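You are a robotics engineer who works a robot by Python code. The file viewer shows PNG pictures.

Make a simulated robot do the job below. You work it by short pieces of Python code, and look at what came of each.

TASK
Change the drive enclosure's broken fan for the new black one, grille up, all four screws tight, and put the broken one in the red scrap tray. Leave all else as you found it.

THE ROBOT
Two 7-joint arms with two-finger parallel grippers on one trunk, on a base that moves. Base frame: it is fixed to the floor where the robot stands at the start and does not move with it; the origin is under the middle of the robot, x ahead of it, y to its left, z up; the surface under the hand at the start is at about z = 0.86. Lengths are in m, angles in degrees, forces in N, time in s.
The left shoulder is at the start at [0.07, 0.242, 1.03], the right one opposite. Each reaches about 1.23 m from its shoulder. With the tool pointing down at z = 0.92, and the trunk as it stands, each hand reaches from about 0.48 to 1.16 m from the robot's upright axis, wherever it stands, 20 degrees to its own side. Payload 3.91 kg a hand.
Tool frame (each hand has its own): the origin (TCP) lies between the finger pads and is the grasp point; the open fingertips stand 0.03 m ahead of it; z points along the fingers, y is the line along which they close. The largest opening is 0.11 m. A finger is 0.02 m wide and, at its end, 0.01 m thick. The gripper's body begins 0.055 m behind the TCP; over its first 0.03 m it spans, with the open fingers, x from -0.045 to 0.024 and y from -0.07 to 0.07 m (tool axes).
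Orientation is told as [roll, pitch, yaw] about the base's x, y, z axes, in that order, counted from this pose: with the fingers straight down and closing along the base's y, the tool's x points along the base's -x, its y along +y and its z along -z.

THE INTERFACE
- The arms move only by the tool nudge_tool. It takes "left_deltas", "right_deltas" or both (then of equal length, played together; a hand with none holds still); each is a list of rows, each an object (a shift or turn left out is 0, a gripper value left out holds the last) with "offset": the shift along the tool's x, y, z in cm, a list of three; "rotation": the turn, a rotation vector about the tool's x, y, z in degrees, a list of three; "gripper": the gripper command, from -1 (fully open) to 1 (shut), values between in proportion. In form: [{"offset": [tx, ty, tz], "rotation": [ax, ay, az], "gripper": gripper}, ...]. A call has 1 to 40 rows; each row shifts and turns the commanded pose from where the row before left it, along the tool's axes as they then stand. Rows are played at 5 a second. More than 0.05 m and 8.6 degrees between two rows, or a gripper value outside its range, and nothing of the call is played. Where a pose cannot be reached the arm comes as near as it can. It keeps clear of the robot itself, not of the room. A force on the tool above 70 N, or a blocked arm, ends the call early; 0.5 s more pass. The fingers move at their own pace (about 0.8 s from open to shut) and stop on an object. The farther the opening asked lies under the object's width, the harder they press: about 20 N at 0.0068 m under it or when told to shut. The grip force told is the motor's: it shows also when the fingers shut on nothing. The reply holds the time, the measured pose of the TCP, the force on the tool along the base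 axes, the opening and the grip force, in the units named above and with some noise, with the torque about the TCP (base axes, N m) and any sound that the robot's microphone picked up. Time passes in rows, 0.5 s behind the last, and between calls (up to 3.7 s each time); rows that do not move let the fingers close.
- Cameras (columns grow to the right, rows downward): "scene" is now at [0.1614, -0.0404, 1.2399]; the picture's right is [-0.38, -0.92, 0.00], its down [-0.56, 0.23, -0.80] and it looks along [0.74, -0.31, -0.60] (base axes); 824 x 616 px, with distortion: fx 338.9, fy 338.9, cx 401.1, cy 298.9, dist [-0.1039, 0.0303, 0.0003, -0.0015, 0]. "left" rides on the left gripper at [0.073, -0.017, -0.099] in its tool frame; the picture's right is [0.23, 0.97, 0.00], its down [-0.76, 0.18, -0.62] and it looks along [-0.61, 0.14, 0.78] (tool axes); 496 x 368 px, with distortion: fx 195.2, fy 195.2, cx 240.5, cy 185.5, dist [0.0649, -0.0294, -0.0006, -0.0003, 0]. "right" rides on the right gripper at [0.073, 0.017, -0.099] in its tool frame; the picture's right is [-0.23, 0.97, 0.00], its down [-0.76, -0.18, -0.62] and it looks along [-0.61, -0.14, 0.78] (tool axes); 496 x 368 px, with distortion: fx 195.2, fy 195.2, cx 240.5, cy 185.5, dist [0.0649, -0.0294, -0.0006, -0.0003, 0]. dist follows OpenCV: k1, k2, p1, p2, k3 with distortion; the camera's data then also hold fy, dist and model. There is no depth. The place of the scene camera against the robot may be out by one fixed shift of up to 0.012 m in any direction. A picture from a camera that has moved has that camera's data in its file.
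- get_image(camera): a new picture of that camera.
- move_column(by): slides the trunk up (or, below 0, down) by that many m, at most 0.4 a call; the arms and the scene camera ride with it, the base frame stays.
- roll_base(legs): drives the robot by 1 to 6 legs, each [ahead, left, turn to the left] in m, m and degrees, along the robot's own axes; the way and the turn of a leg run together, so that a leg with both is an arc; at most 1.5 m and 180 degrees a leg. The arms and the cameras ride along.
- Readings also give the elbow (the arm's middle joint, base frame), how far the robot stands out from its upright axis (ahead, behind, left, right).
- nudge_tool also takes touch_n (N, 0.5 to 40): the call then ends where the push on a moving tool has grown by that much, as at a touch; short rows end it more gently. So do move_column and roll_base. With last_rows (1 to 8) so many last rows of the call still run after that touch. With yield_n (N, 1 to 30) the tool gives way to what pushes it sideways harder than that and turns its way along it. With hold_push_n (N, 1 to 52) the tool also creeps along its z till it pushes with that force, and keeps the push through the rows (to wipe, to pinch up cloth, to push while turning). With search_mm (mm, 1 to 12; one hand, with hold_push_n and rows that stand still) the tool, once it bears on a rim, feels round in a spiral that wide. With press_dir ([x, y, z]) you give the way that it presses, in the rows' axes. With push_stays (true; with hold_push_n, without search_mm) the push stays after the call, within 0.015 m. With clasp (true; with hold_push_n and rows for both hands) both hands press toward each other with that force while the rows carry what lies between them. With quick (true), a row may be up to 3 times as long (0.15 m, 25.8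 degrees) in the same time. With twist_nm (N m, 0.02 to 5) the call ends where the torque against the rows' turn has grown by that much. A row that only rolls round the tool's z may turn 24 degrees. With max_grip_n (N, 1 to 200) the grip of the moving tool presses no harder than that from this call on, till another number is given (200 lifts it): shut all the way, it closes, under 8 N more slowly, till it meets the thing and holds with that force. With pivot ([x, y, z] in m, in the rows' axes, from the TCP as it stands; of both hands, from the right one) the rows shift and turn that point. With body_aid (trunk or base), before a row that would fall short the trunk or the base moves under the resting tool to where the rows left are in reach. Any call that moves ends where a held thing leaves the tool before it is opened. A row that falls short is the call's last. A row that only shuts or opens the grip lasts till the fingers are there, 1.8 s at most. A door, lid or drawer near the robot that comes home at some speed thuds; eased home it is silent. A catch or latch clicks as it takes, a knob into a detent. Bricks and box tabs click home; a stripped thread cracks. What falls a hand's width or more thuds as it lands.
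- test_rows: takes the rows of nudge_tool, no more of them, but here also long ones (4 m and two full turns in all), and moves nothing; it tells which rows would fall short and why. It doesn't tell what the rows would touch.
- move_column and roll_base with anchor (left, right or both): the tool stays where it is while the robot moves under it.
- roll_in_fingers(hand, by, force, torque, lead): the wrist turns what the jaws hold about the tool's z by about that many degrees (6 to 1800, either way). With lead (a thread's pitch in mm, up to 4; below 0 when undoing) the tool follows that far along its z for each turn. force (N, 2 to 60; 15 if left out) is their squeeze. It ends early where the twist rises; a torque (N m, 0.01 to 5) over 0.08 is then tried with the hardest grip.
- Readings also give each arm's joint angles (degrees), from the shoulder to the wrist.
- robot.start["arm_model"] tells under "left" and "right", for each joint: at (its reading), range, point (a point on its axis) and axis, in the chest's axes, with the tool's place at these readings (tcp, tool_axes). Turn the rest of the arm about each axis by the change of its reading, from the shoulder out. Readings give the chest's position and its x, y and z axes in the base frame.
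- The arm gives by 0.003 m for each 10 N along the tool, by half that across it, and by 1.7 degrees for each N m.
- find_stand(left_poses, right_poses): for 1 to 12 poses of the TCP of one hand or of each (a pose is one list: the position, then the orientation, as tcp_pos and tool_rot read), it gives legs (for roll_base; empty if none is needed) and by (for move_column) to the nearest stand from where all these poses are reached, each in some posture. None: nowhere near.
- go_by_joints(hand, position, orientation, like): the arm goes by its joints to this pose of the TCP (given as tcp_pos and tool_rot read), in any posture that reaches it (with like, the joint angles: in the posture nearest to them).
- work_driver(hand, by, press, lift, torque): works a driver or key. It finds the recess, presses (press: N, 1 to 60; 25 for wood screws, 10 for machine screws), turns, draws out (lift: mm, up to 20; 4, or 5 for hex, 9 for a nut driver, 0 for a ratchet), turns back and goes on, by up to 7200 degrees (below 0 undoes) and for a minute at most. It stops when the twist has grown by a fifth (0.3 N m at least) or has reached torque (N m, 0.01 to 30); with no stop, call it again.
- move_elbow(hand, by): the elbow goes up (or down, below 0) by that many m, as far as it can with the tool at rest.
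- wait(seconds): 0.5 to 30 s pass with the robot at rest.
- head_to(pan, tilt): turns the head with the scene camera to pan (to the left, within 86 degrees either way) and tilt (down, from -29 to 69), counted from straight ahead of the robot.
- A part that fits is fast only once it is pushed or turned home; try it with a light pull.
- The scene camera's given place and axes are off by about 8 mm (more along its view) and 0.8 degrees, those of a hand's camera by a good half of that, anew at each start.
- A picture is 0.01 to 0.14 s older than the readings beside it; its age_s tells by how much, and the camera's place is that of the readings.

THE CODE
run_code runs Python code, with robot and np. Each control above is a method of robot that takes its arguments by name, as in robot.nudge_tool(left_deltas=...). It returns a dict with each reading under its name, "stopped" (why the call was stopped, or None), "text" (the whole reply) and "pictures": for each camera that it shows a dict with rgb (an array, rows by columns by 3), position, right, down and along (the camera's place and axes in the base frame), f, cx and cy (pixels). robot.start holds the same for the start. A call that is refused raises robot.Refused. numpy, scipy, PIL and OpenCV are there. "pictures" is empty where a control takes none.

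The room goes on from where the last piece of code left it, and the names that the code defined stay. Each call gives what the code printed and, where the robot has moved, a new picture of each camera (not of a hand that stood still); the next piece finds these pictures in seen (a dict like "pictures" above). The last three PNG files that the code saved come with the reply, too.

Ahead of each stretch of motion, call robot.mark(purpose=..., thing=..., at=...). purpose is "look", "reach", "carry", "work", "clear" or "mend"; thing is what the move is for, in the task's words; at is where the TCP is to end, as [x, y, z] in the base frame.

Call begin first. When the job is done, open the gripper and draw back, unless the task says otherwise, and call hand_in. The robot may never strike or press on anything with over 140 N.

Request:
begin()

```text
The code runs in /workdir/runs/start0.
t: 0.0
left_tcp_pos: [0.8388, 0.1135, 1.1098]
left_tool_rot: [0.0, 0.0, 0.0]
left_ft_force: [0.4, 0.2, -0.6]
left_torque: [0.0, 0.02, -0.02]
left_grip_width: 0.1103
left_grip_force: 0.1
left_joint angles: [95.3, 29.0, -67.1, 85.5, 92.4, -115.5, 57.9]
left_elbow: [0.5562, 0.4732, 1.0886]
right_tcp_pos: [0.6745, -0.6311, 1.0582]
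right_tool_rot: [0.0, 0.0, 0.0]
right_ft_force: [-0.4, 0.9, 0.2]
right_torque: [0.0, -0.02, 0.03]
right_grip_width: 0.1101
right_grip_force: 0.1
right_joint angles: [96.0, -12.5, 72.3, 97.5, 81.9, 107.9, 92.9]
right_elbow: [0.6023, -0.1584, 1.0997]
trunk travel left (down, up): [-0.475, 0.465]
robot x, y, heading: [-0.0026, -0.0006, 0.2]
stands out: [0.904, 0.27, 0.571, 0.701]
chest position: [0.0123, -0.0005, 1.0288]
chest axes: [[0.9999, 0.0, -0.0113], [0.0, 1.0, -0.0001], [0.0113, 0.0001, 0.9999]]
head pan, tilt: [-22.6, 36.3]
at 0 s; pictures: scene, right, left
```

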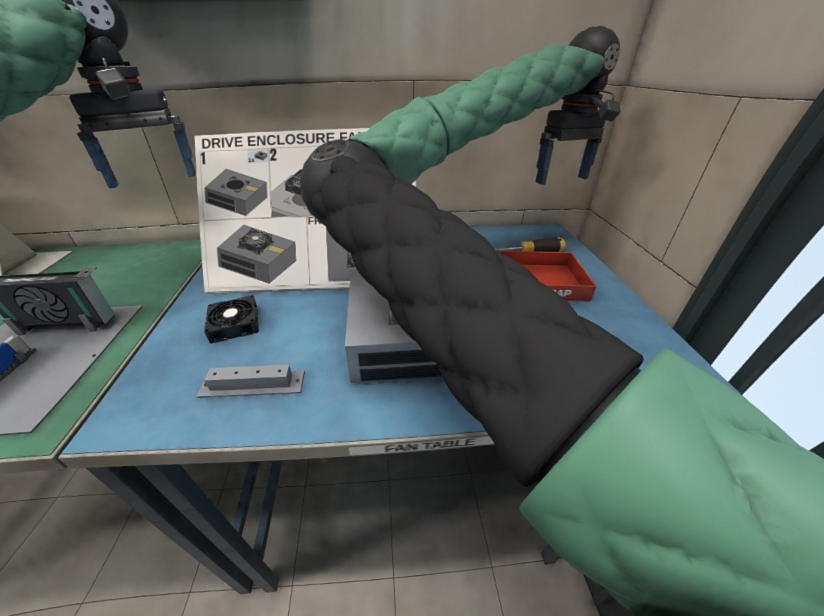

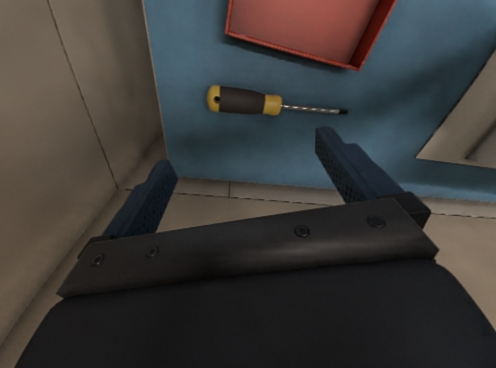

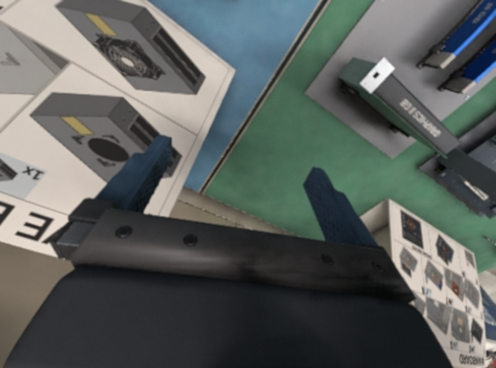

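```python
import cv2, json
from PIL import Image
print(robot.start.keys())
for k,v in robot.start.items():
    if k not in ('pictures','text'): print(k, v)
for k,p in robot.start['pictures'].items():
    print(k, {a:b for a,b in p.items() if a!='rgb'})
def save(img,name,crop=None,s=2):
    if crop: img=img[crop[1]:crop[3],crop[0]:crop[2]]
    img=cv2.resize(img,None,fx=s,fy=s,interpolation=cv2.INTER_CUBIC)
    Image.fromarray(img).save(name)
save(robot.start['pictures']['scene']['rgb'],'a.png',(170,110,630,420),3)
```

```text
dict_keys(['stopped', 'text', 't', 'left_tcp_pos', 'left_tool_rot', 'left_ft_force', 'left_torque', 'left_grip_width', 'left_grip_force', 'left_joint angles', 'left_elbow', 'right_tcp_pos', 'right_tool_rot', 'right_ft_force', 'right_torque', 'right_grip_width', 'right_grip_force', 'right_joint angles', 'right_elbow', 'trunk travel left (down, up)', 'robot x, y, heading', 'stands out', 'chest position', 'chest axes', 'head pan, tilt', 'pictures', 'arm_model'])
stopped None
t 0.0
left_tcp_pos [0.8388, 0.1135, 1.1098]
left_tool_rot [0.0, 0.0, 0.0]
left_ft_force [0.4, 0.2, -0.6]
left_torque [0.0, 0.02, -0.02]
left_grip_width 0.1103
left_grip_force 0.1
left_joint angles [95.3, 29.0, -67.1, 85.5, 92.4, -115.5, 57.9]
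left_elbow [0.5562, 0.4732, 1.0886]
right_tcp_pos [0.6745, -0.6311, 1.0582]
right_tool_rot [0.0, 0.0, 0.0]
right_ft_force [-0.4, 0.9, 0.2]
right_torque [0.0, -0.02, 0.03]
right_grip_width 0.1101
right_grip_force 0.1
right_joint angles [96.0, -12.5, 72.3, 97.5, 81.9, 107.9, 92.9]
right_elbow [0.6023, -0.1584, 1.0997]
trunk travel left (down, up) [-0.475, 0.465]
robot x, y, heading [-0.0026, -0.0006, 0.2]
stands out [0.904, 0.27, 0.571, 0.701]
chest position [0.0123, -0.0005, 1.0288]
chest axes [[0.9999, 0.0, -0.0113], [0.0, 1.0, -0.0001], [0.0113, 0.0001, 0.9999]]
head pan, tilt [-22.6, 36.3]
arm_model {'left': {'at': [95.34, 28.95, -67.06, 85.48, 92.42, -115.47, 57.94], 'range': [[-66.0, 170.0], [-23.0, 147.0], [-147.0, 147.0], [2.0, 144.0], [-164.0, 164.0], [-115.0, 115.0], [-172.0, 172.0]], 'point': [[0.0583, 0.1558, 0.0014], [0.0583, 0.2424, 0.0014], [0.1995, 0.321, 0.0163], [0.5439, 0.4743, 0.0669], [0.65, 0.3723, 0.1393], [0.8096, 0.1126, 0.2887], [0.8108, 0.1126, 0.2337]], 'axis': [[0.0, -1.0, -0.0001], [-0.1043, -0.0001, 0.9945], [-0.8703, -0.4841, -0.0913], [0.2837, -0.3411, -0.8962], [-0.47, 0.7652, -0.44], [-0.8471, -0.5311, -0.0188], [-0.0218, -0.0006, 0.9998]], 'slides': [False, False, False, False, False, False, False], 'tcp': [0.8137, 0.1127, 0.0987], 'tool_axes': [[-0.9998, -0.0003, -0.0218], [-0.0003, 1.0, 0.0006], [0.0218, 0.0006, -0.9998]]}, 'right': {'at': [96.04, -12.48, 72.33, 97.49, 81.93, 107.88, 92.87], 'range': [[-66.0, 170.0], [-23.0, 147.0], [-147.0, 147.0], [2.0, 144.0], [-164.0, 164.0], [-115.0, 115.0], [-172.0, 172.0]], 'point': [[0.0583, -0.1559, 0.0014], [0.0583, -0.2426, 0.0014], [0.2157, -0.2075, 0.0198], [0.5891, -0.1602, 0.075], [0.6322, -0.3086, 0.1299], [0.6462, -0.6313, 0.2343], [0.6474, -0.6313, 0.1794]], 'axis': [[0.0, -1.0, -0.0001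], [0.1164, 0.0001, -0.9932], [0.9697, 0.2162, 0.1137], [0.1761, -0.2963, -0.9387], [0.0413, -0.9506, 0.3078], [0.9985, 0.0505, 0.0219], [0.0219, 0.0002, -0.9998]], 'slides': [False, False, False, False, False, False, False], 'tcp': [0.6503, -0.6312, 0.0444], 'tool_axes': [[-0.9998, -0.0004, -0.0219], [-0.0004, 1.0, 0.0002], [0.0219, 0.0002, -0.9998]]}}
scene {'position': array([ 0.1614, -0.0404,  1.2399]), 'right': array([-0.3839, -0.9234,  0.0044]), 'down': array([-0.5561,  0.2274, -0.7994]), 'along': array([ 0.7371, -0.3093, -0.6008]), 'f': 338.9, 'cx': 401.1, 'cy': 298.9, 'fy': 338.9, 'dist': array([-0.1039,  0.0303,  0.0003, -0.0015,  0.    ]), 'model': 'radial', 'age_s': 0.052}
right {'position': array([ 0.6026, -0.6137,  1.157 ]), 'right': array([ 2.273e-01,  9.738e-01, -7.000e-04]), 'down': array([ 0.7622, -0.1775,  0.6224]), 'along': array([ 0.6061, -0.142 , -0.7826]), 'f': 195.2, 'cx': 240.5, 'cy': 185.5, 'fy': 195.2, 'dist': array([ 0.0649, -0.0294, -0.0006, -0.0003,  0.    ]), 'model': 'radial', 'age_s': 0.054}
left {'position': array([0.7649, 0.0951, 1.2076]), 'right': array([-2.271e-01,  9.739e-01, -6.000e-04]), 'down': array([0.7625, 0.1782, 0.622 ]), 'along': array([ 0.6058,  0.1408, -0.7831]), 'f': 195.2, 'cx': 240.5, 'cy': 185.5, 'fy': 195.2, 'dist': array([ 0.0649, -0.0294, -0.0006, -0.0003,  0.    ]), 'model': 'radial', 'age_s': 0.046}
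at 0 s; pictures: a.png
```

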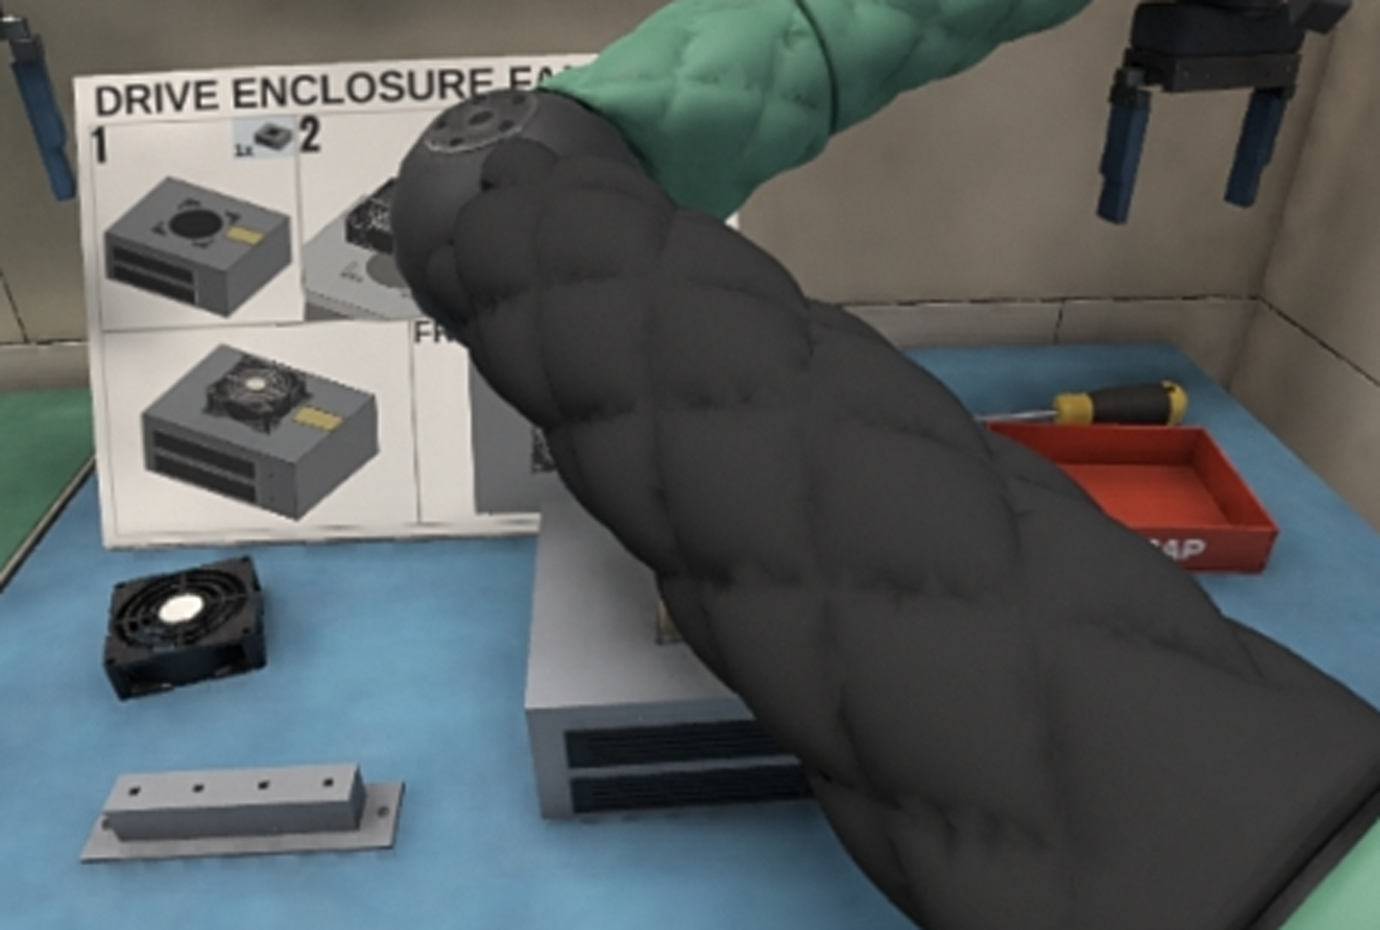

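```python
from scipy.spatial.transform import Rotation as Rot
np.set_printoptions(precision=4,suppress=True,linewidth=160)
def Kof(p): return np.array([[p['f'],0,p['cx']],[0,p.get('fy',p['f']),p['cy']],[0,0,1.]])
def ray(p,u,v):
    n=cv2.undistortPointsIter(np.array([[[u,v]]],float),Kof(p),np.array(p['dist'],float),None,None,(cv2.TERM_CRITERIA_COUNT|cv2.TERM_CRITERIA_EPS,100,1e-9))[0,0]
    d=n[0]*np.array(p['right'])+n[1]*np.array(p['down'])+np.array(p['along'])
    return np.array(p['position'],float), d/np.linalg.norm(d)
def onz(p,u,v,z):
    o,d=ray(p,u,v); return o+d*(z-o[2])/d[2]
def proj(p,X):
    X=np.atleast_2d(np.array(X,float))-np.array(p['position'])
    C=np.stack([X@np.array(p['right']),X@np.array(p['down']),X@np.array(p['along'])],1)
    uv,_=cv2.projectPoints(C.reshape(-1,1,3),np.zeros(3),np.zeros(3),Kof(p),np.array(p['dist'],float))
    return uv.reshape(-1,2)
def tri(obs):
    A=np.zeros((3,3));b=np.zeros(3);L=[]
    for p,u,v in obs:
        o,d=ray(p,u,v);M=np.eye(3)-np.outer(d,d);A+=M;b+=M@o;L.append((o,M))
    X=np.linalg.solve(A,b)
    return X,[float(np.linalg.norm(M@(X-o))) for o,M in L]
S0=robot.start['pictures']
s=S0['scene']
for n,(u,v) in dict(tfl=(62,457),tfr=(490,434),tbl=(203,243),tbr=(560,225),fan=(231,325),blkL=(197,396),blkR=(302,391),encFL=(351,383),encF2=(440,377),trayFR=(591,300),board_l=(205,293),board_r=(350,289),drv_end=(565,247),leg=(260,590)).items():
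    print(n,onz(s,u,v,0.86))
r=S0['right']
for n,(u,v) in dict(butt=(207,98),collar=(281,105),tip=(348,112),tr1=(225,35),tr2=(358,69),corner=(165,180),board=(416,158)).items():
    print(n,onz(r,u,v,0.87))
print(tri([(s,566,245),(r,207,98)]))
print(tri([(s,522,246),(r,281,105)]))
print(tri([(s,570,253),(r,225,33)]))
save(r['rgb'],'a.png',None,3); save(S0['left']['rgb'],'b.png',None,3)
```

```text
tfl [0.4889 0.2644 0.86  ]
tfr [ 0.3283 -0.2311  0.86  ]
tbl [1.0277 0.1308 0.86  ]
tbr [ 0.7746 -0.7714  0.86  ]
fan [0.6693 0.0641 0.86  ]
blkL [0.5276 0.112  0.86  ]
blkR [ 0.4835 -0.0278  0.86  ]
encFL [ 0.472  -0.0949  0.86  ]
encF2 [ 0.4339 -0.2161  0.86  ]
trayFR [ 0.4855 -0.5742  0.86  ]
board_l [0.7911 0.1129 0.86  ]
board_r [ 0.6946 -0.1564  0.86  ]
drv_end [ 0.6707 -0.6873  0.86  ]
leg [0.2726 0.0487 0.86  ]
butt [ 0.6652 -0.6757  0.87  ]
collar [ 0.6974 -0.5777  0.87  ]
tip [ 0.7297 -0.4867  0.87  ]
tr1 [ 0.6066 -0.633   0.87  ]
tr2 [ 0.6774 -0.4807  0.87  ]
corner [ 0.7813 -0.7968  0.87  ]
board [ 0.8342 -0.3721  0.87  ]
(array([ 0.6633, -0.6763,  0.8718]), [0.001815433472312989, 0.0018154334723127605])
(array([ 0.6995, -0.5765,  0.868 ]), [0.0016605090392128902, 0.0016605090392126942])
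(array([ 0.6061, -0.6303,  0.8882]), [0.0017171430028499756, 0.0017171430028498362])
at 0 s; pictures: a.png, b.png
```

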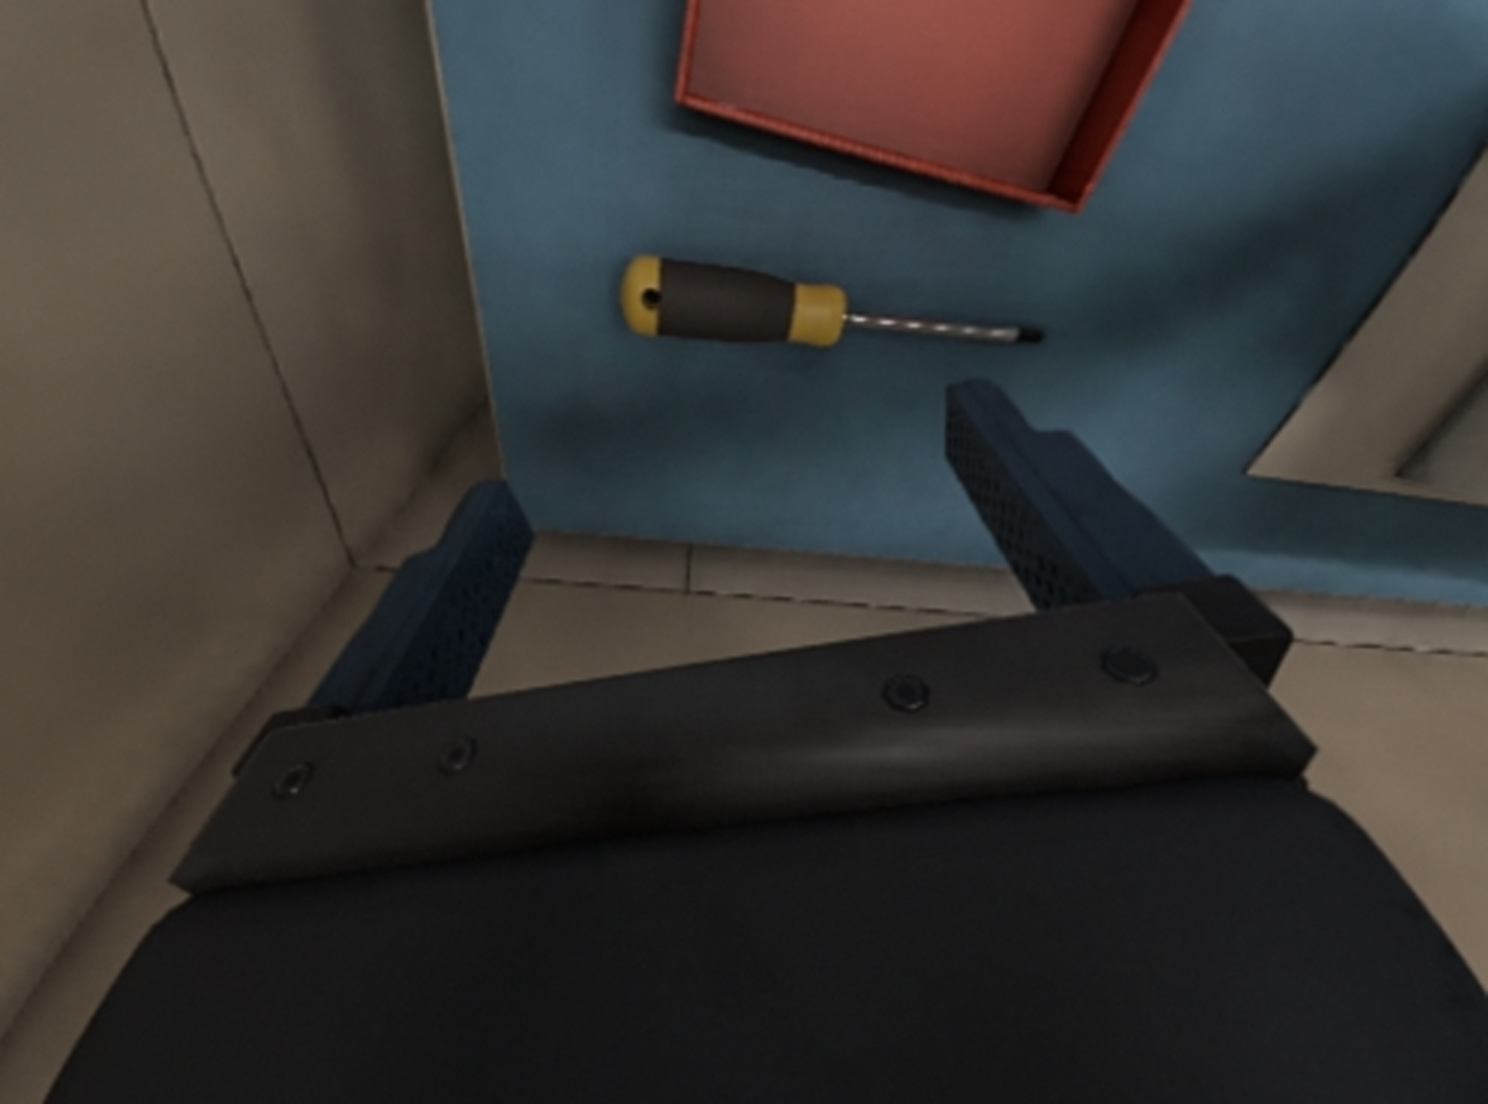

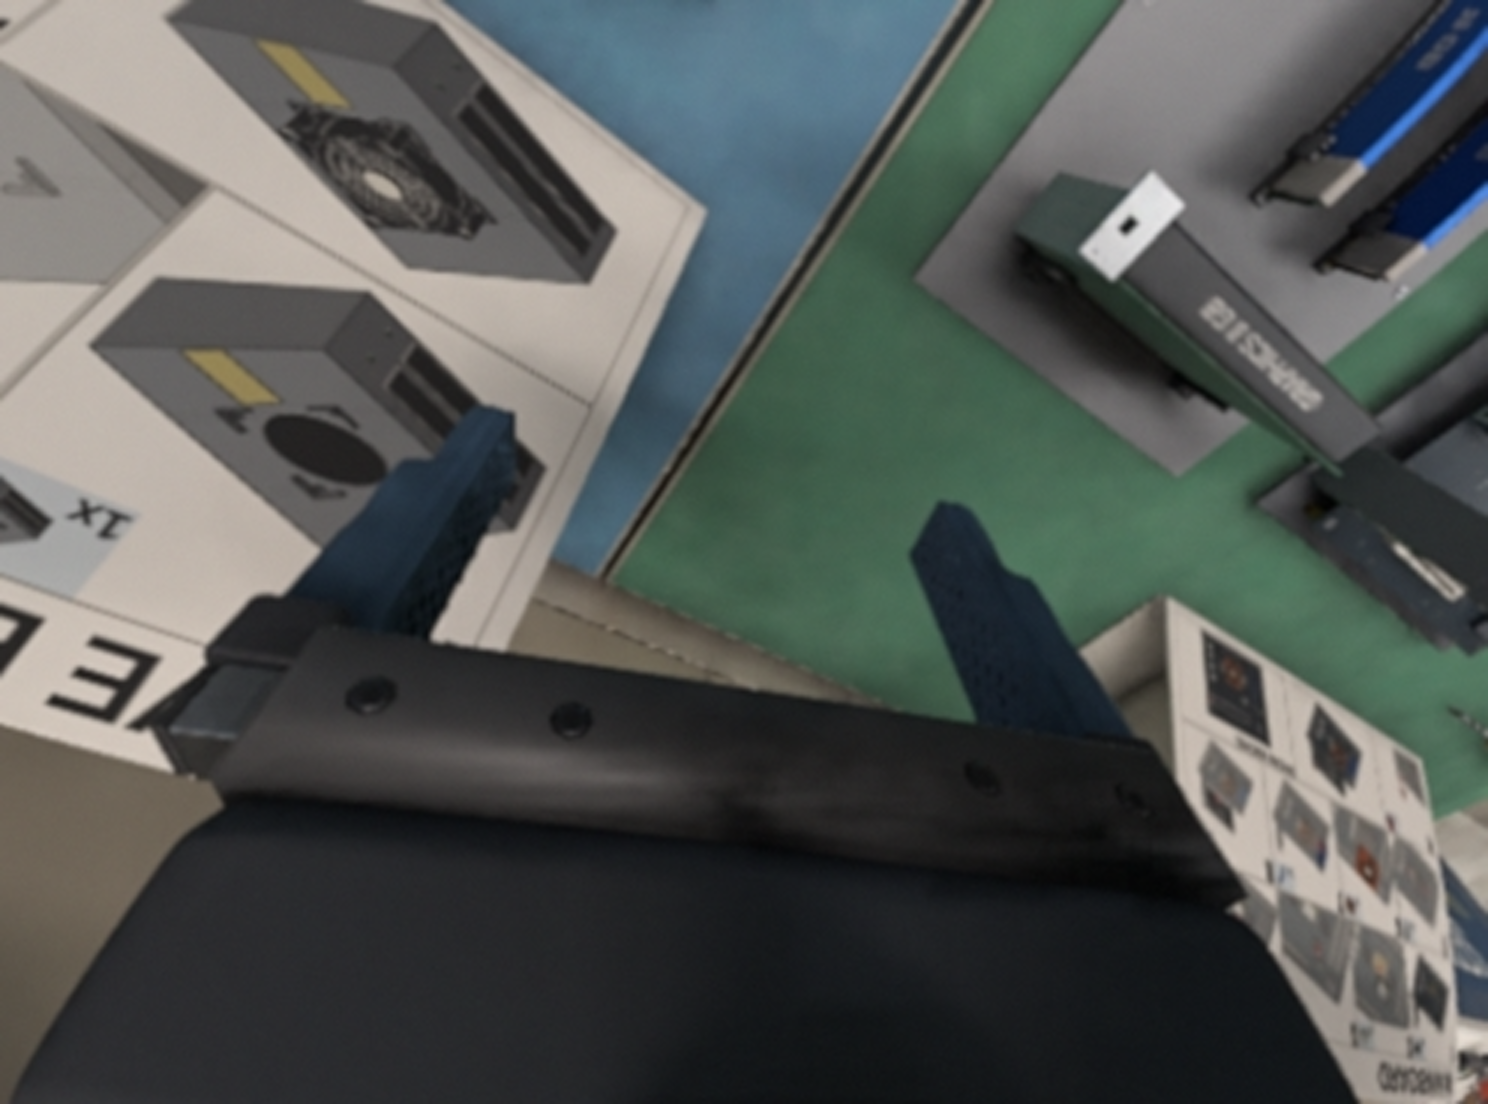

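```python
Xc,e=tri([(s,588,208),(r,118,188)]);print('corner',Xc,e)
print('wall seam',onz(s,678,308,Xc[2]),onz(s,640,266,Xc[2]),onz(s,300,222,Xc[2]),onz(s,100,231,Xc[2]))
print('table right edge',onz(r,143,0,0.86),onz(r,165,150,0.86),onz(s,678,335,0.86),onz(s,715,370,0.86))
l=S0['left']
print('board bl',tri([(s,205,293),(l,235,70)]))
print('board tr',tri([(s,417,183),(r,416,158)]))
print('board tl', [ (z,onz(s,195,136,z)) for z in (1.05,1.1,1.12)])
AM=robot.start['arm_model']
def chest(rd): return np.array(rd['chest position']), np.array(rd['chest axes']).T
def fk(h,q,ch):
    m=AM[h];R=np.eye(3);t=np.zeros(3);pts=[]
    for i in range(7):
        a=np.array(m['axis'][i]);a=a/np.linalg.norm(a);p=np.array(m['point'][i])
        pts.append(R@p+t)
        Ri=Rot.from_rotvec(a*np.radians(q[i]-m['at'][i])).as_matrix()
        t=R@(p-Ri@p)+t;R=R@Ri
    P=R@np.array(m['tcp'])+t;Rt=R@np.array(m['tool_axes']).T
    c,C=ch
    return C@P+c, C@Rt, np.array([C@p+c for p in pts])
for h in ('left','right'):
    P,R_,pts=fk(h,robot.start[h+'_joint angles'],chest(robot.start));print(h,P,R_,pts)
```

```text
corner [ 0.761  -0.8535  0.904 ] [0.004044721795702108, 0.0040447217957022535]
wall seam [ 0.3704 -0.6423  0.904 ] [ 0.4927 -0.7046  0.904 ] [ 0.9494 -0.1067  0.904 ] [1.1104 0.3643 0.904 ]
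table right edge [ 0.5584 -0.7121  0.86  ] [ 0.7295 -0.774   0.86  ] [ 0.348  -0.6433  0.86  ] [ 0.2706 -0.6204  0.86  ]
board bl (array([0.8157, 0.1084, 0.847 ]), [0.010268107148640255, 0.010268107148640206])
board tr (array([ 0.8215, -0.3885,  0.9567]), [0.05247585956834179, 0.05247585956834166])
board tl [(1.05, array([1.3817, 0.1214, 1.05  ])), (1.1, array([1.0604, 0.0788, 1.1   ])), (1.12, array([0.9319, 0.0618, 1.12  ]))]
left [0.8271 0.1129 1.1174] [[-1.     -0.0004  0.0096]
 [-0.0004  1.      0.0017]
 [-0.0096  0.0017 -1.    ]] [[0.0706 0.1553 1.0295]
 [0.0706 0.2419 1.0295]
 [0.2119 0.3206 1.0427]
 [0.5567 0.4742 1.0891]
 [0.6638 0.3723 1.1602]
 [0.8254 0.1126 1.3075]
 [0.8259 0.1126 1.2524]]
right [ 0.663  -0.6314  1.0658] [[-1.      0.0002  0.0096]
 [ 0.0001  1.     -0.0001]
 [-0.0096 -0.0001 -1.    ]] [[ 0.0706 -0.1564  1.0296]
 [ 0.0706 -0.2431  1.0296]
 [ 0.2282 -0.2079  1.0461]
 [ 0.6022 -0.1605  1.0968]
 [ 0.646  -0.3089  1.1513]
 [ 0.6612 -0.6315  1.2557]
 [ 0.6618 -0.6315  1.2008]]
at 0 s; pictures: none, as the robot has not moved
```

```python
g=robot.get_image(camera='scene');print(g['text']);print(g.keys())
print({a:b for a,b in g['pictures']['scene'].items() if a!='rgb'})
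print(robot.find_stand(left_poses=[[0.53,-0.22,1.14,0,0,-45],[0.5,0.03,1.1,0,0,0]],right_poses=[[0.69,-0.6,0.893,0,0,70],[0.67,0.06,0.89,0,0,0],[0.53,-0.22,0.96,0,0,0],[0.57,-0.52,0.9,0,0,0]])['text'])
```

```text
taken
dict_keys(['stopped', 'text', 'taken', 'pictures'])
{'position': array([ 0.1614, -0.0404,  1.2399]), 'right': array([-0.3839, -0.9234,  0.0044]), 'down': array([-0.5561,  0.2274, -0.7994]), 'along': array([ 0.7371, -0.3093, -0.6008]), 'f': 338.9, 'cx': 401.1, 'cy': 298.9, 'fy': 338.9, 'dist': array([-0.1039,  0.0303,  0.0003, -0.0015,  0.    ]), 'model': 'radial', 'age_s': 0.052}
legs: []
by: -0.1
at 0 s; pictures: scene
```

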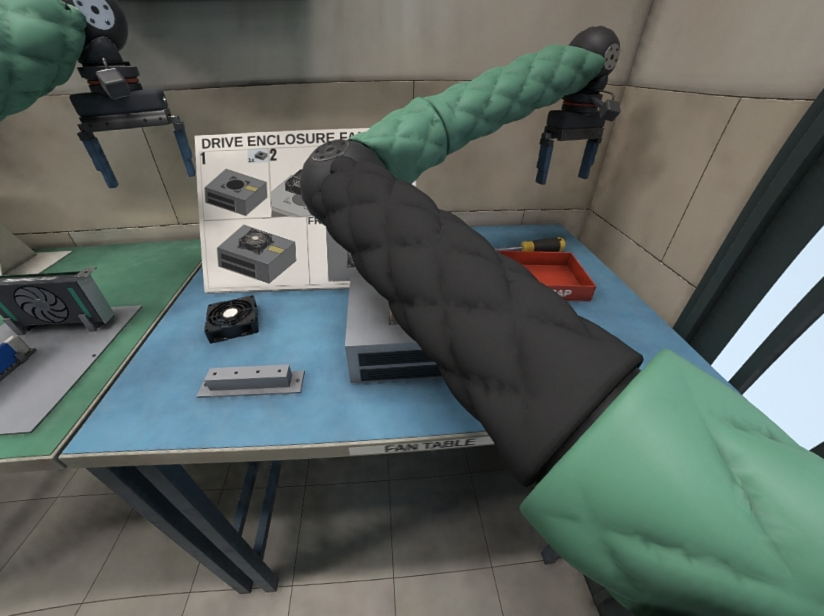

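```python
from scipy.optimize import least_squares
R0=np.diag([-1.,1,-1])
def Rof(rpy): return Rot.from_euler('xyz',rpy,degrees=True).as_matrix()@R0
def rpyof(R): return Rot.from_matrix(R@R0.T).as_euler('xyz',degrees=True)
def ik(h,P,R,ch,q0,w=1e-3):
    lo,hi=np.array(AM[h]['range']).T
    q0=np.clip(np.array(q0,float),lo+1e-3,hi-1e-3)
    def f(q):
        p,r_,_=fk(h,q,ch)
        return np.r_[(p-P)*10,Rot.from_matrix(r_@R.T).as_rotvec(),w*np.radians(q-q0)]
    o=least_squares(f,q0,bounds=(lo,hi))
    return o.x,np.linalg.norm(o.fun[:6])
TH=np.radians(-18.3);U=np.array([np.cos(TH),np.sin(TH),0]);V=np.array([-np.sin(TH),np.cos(TH),0]);Z=np.array([0,0,1.])
def uv(P): P=np.array(P);return np.stack([P@U,P@V,P@Z],-1)
def W(u,v,z): return u*U+v*V+z*Z
def stand(u,v,hd,z):
    C=Rot.from_euler('z',hd,degrees=True).as_matrix()@Rot.from_euler('y',0.65,degrees=True).as_matrix()
    return W(u,v,z)+C[:,0]*0.012,C
ch=stand(-0.05,0.25,-25,1.18)
for nm,h,P,rpy in [('drv+72','right',[0.69,-0.6,0.893],[0,0,72]),('drv-108','right',[0.69,-0.6,0.893],[0,0,-108]),('enc','right',[0.53,-0.22,0.99],[0,0,-18]),('tray','right',[0.57,-0.52,0.9],[0,0,-18]),('fan','right',[0.67,0.06,0.9],[0,0,-18]),('drive','left',[0.53,-0.22,1.13],[0,0,-60])]:
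    for q0 in ([96,-12,72,97,82,108,93],[80,30,-70,80,-90,100,0],[80,30,-70,80,90,-100,0]):
        q,e=ik(h,np.array(P),Rof(rpy),ch,q0)
        print(nm,q.round(0),round(e,4),'elbow uv',uv(fk(h,q,ch)[2][3]).round(3))
print(robot.test_rows(right_deltas=[{'offset':[0,3,16],'rotation':[0,0,-72]}])['text'])
print(robot.test_rows(right_deltas=[{'offset':[0,3,16],'rotation':[0,0,108]}])['text'])
save(s['rgb'],'a.png',(500,0,824,480),3)
```

```text
drv+72 [ 79. -14.  82.  63. 102.  90.  35.] 0.0 elbow uv [0.525 0.033 1.087]
drv+72 [  73.   44.  -68.   63. -106.   93.   99.] 0.0 elbow uv [ 0.345 -0.395  1.07 ]
drv+72 [ 77.  45. -77.  63.  80. -89. -81.] 0.0 elbow uv [ 0.346 -0.401  1.098]
drv-108 [109.  -9. 136.  80.  90.  44. 172.] 0.5511 elbow uv [ 0.512 -0.004  1.333]
drv-108 [  77.   45.  -77.   63. -100.   89.  -81.] 0.0 elbow uv [ 0.345 -0.402  1.098]
drv-108 [ 72.  44. -68.  63.  74. -93.  99.] 0.0 elbow uv [ 0.345 -0.395  1.07 ]
enc [131. -23. 147. 115.  71.  77. 107.] 0.6774 elbow uv [0.414 0.145 1.488]
enc [  77.   53.  -74.  120.  -94.   98. -121.] 0.0 elbow uv [ 0.287 -0.448  1.111]
enc [  73.   52.  -70.  120.   85. -101.   59.] 0.0 elbow uv [ 0.288 -0.444  1.091]
tray [ 67. -23.  67.  91. 112. 103. 112.] 0.0 elbow uv [0.485 0.124 0.992]
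tray [  75.   60.  -78.   91.  -98.   89. -157.] 0.0 elbow uv [ 0.232 -0.479  1.107]
tray [ 70.  59. -72.  91.  80. -91.  23.] 0.0 elbow uv [ 0.231 -0.477  1.087]
fan [ 95. -23. 147.  54.  72. 115. 157.] 2.4946 elbow uv [0.517 0.133 1.19 ]
fan [  79.   21.  -87.  106. -100.   92. -102.] 0.0 elbow uv [ 0.479 -0.214  1.081]
fan [  68.   19.  -75.  106.   72. -102.   75.] 0.0 elbow uv [ 0.46  -0.198  0.995]
drive [ 94. -23. 147.   2.  87. 115. 172.] 2.7719 elbow uv [0.529 0.232 1.181]
drive [  89.    6.  -74.   95.  -90.  106. -125.] 0.0 elbow uv [0.588 0.438 1.18 ]
drive [  89.    6.  -74.   96.   91. -106.   55.] 0.0 elbow uv [0.588 0.439 1.183]
every row is in reach
right hand would fall short: row 1 (row 1: joint 7 at its end (1 is at the shoulder); short by 0.045 m and 30.0 degrees; another posture of the arm reaches the last pose; with body_aid the robot looks for a place from which the rows are in reach)
at 0 s; pictures: scene, a.png
```

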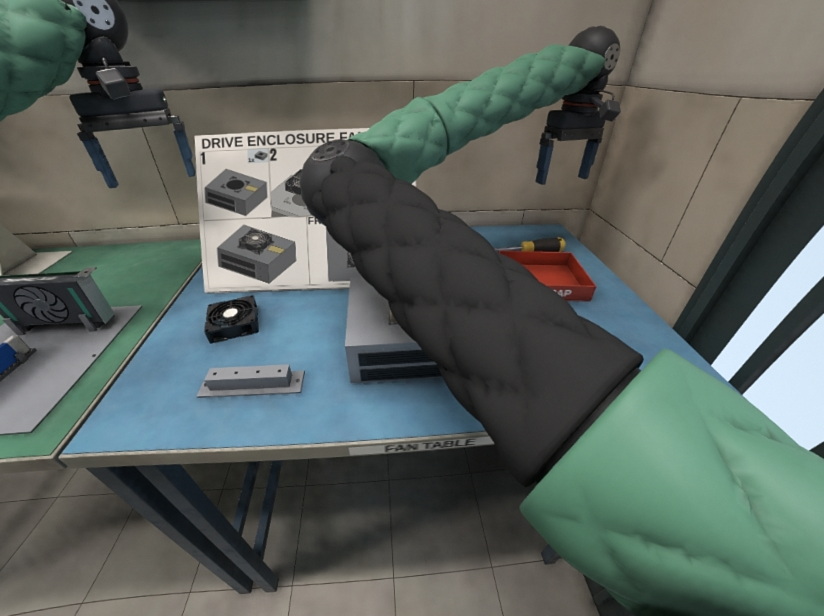

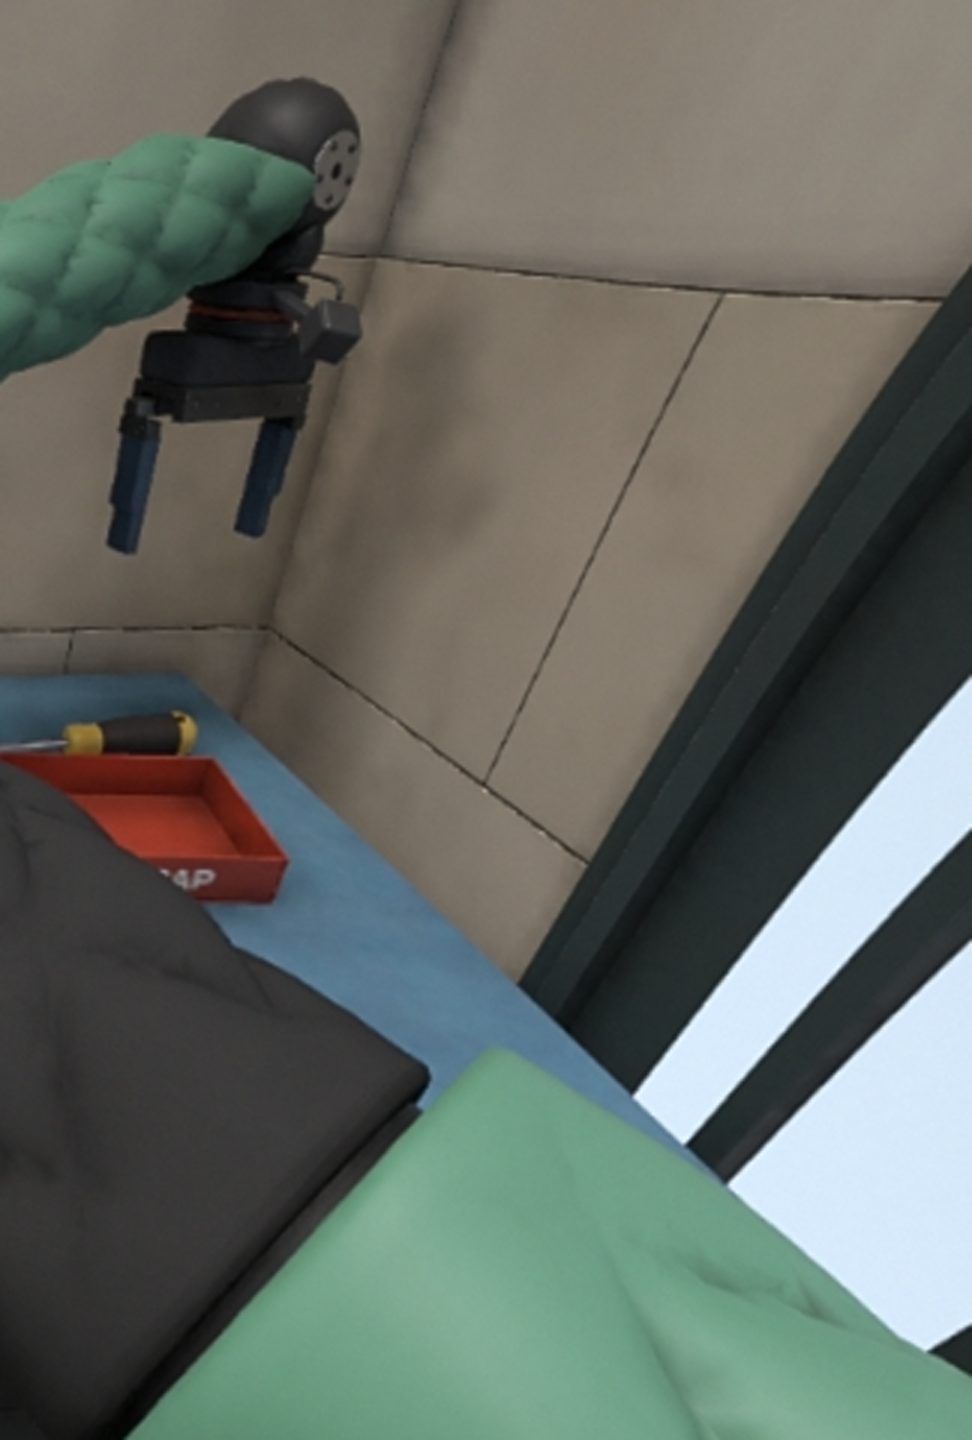

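```python
print('wall',uv([onz(s,590.5,209.7,0.904),onz(s,662,262,0.904),onz(s,696,288,0.904)]))
robot.mark(purpose='look',thing='room above and left of the fan table',at=list(robot.start['left_tcp_pos']))
rd=robot.head_to(pan=25,tilt=20);print(rd['text'])
```

```text
wall [[ 0.9794 -0.5678  0.904 ]
 [ 0.7022 -0.5765  0.904 ]
 [ 0.6076 -0.5777  0.904 ]]
t: 1.6
left_tcp_pos: [0.8388, 0.1137, 1.1101]
left_tool_rot: [0.0, 0.1, 0.0]
left_ft_force: [0.5, 1.2, 0.6]
left_torque: [0.0, -0.01, -0.02]
left_grip_width: 0.1103
left_grip_force: 0.0
left_joint angles: [95.3, 28.9, -67.0, 85.4, 92.5, -115.5, 57.9]
left_elbow: [0.5562, 0.4732, 1.0886]
right_tcp_pos: [0.6753, -0.6308, 1.058]
right_tool_rot: [0.0, 0.1, 0.0]
right_ft_force: [0.2, -1.1, 0.0]
right_torque: [0.02, 0.02, 0.01]
right_grip_width: 0.1101
right_grip_force: 0.1
right_joint angles: [96.0, -12.5, 72.3, 97.5, 81.9, 107.9, 92.9]
right_elbow: [0.6017, -0.1583, 1.0981]
trunk travel left (down, up): [-0.475, 0.465]
robot x, y, heading: [-0.0026, -0.0006, 0.2]
stands out: [0.904, 0.27, 0.571, 0.701]
chest position: [0.0123, -0.0005, 1.0288]
chest axes: [[0.9999, 0.0, -0.0113], [0.0, 1.0, -0.0001], [0.0113, 0.0001, 0.9999]]
head pan, tilt: [25.1, 20.1]
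at 2 s; pictures: scene
```

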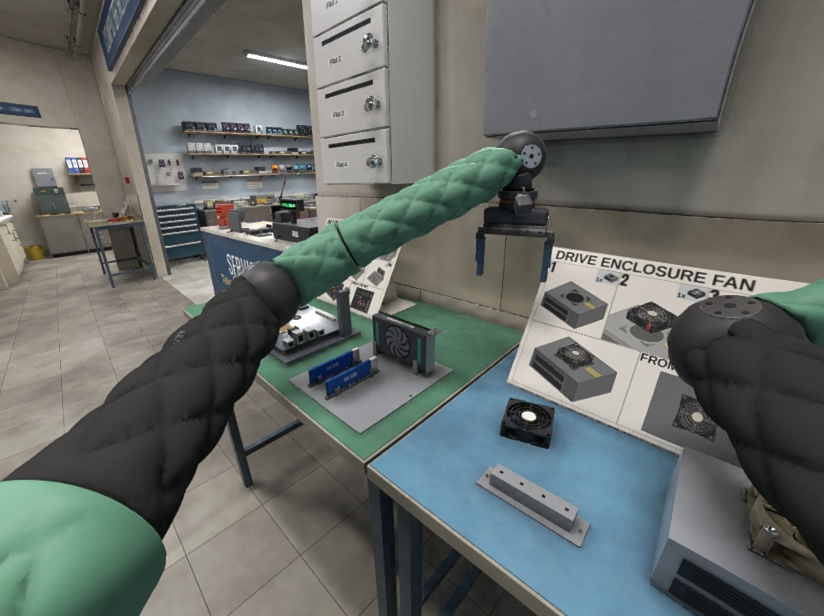

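```python
s1=seen['scene']
def onu(p,a,b,u):
    o,d=ray(p,a,b); return o+d*(u-o@U)/(d@U)
bk=onu(s1,716,131,0.985);print('back',uv(bk))
print('front',uv(onz(s1,718,119,bk[2])),uv(onz(s1,484,135,bk[2])))
def tips(rd,h):
    P=np.array(rd[h+'_tcp_pos']);R=Rof(rd[h+'_tool_rot']);w=rd[h+'_grip_width']/2
    return [P+R@np.array([x,sg*(w+y),0.03]) for sg in(-1,1) for x in(-.01,.01) for y in (0,0.01)]
def draw(p,pts,crop,sc,name,lines=()):
    img=cv2.resize(p['rgb'][crop[1]:crop[3],crop[0]:crop[2]],None,fx=sc,fy=sc,interpolation=cv2.INTER_CUBIC).copy()
    f=lambda q:(int(round((q[0]-crop[0]+.5)*sc-.5)),int(round((q[1]-crop[1]+.5)*sc-.5)))
    if len(pts):
        for q in proj(p,pts): cv2.circle(img,f(q),2,(255,0,0),-1)
    for L in lines:
        qq=[f(q) for q in proj(p,L)]
        for a,b in zip(qq[:-1],qq[1:]): cv2.line(img,a,b,(0,255,0),1,cv2.LINE_AA)
    Image.fromarray(img).save(name)
draw(s1,tips(rd,'left'),(440,90,824,380),4,'a.png')
save(s1['rgb'],'b.png',(460,380,824,616),4)
draw(s,tips(robot.start,'left')+tips(robot.start,'right'),(50,60,650,220),3,'c.png')
```

```text
back [0.985  0.1161 1.3549]
front [0.8265 0.1143 1.3549] [0.8707 0.5273 1.3549]
at 2 s; pictures: a.png, b.png, c.png
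```

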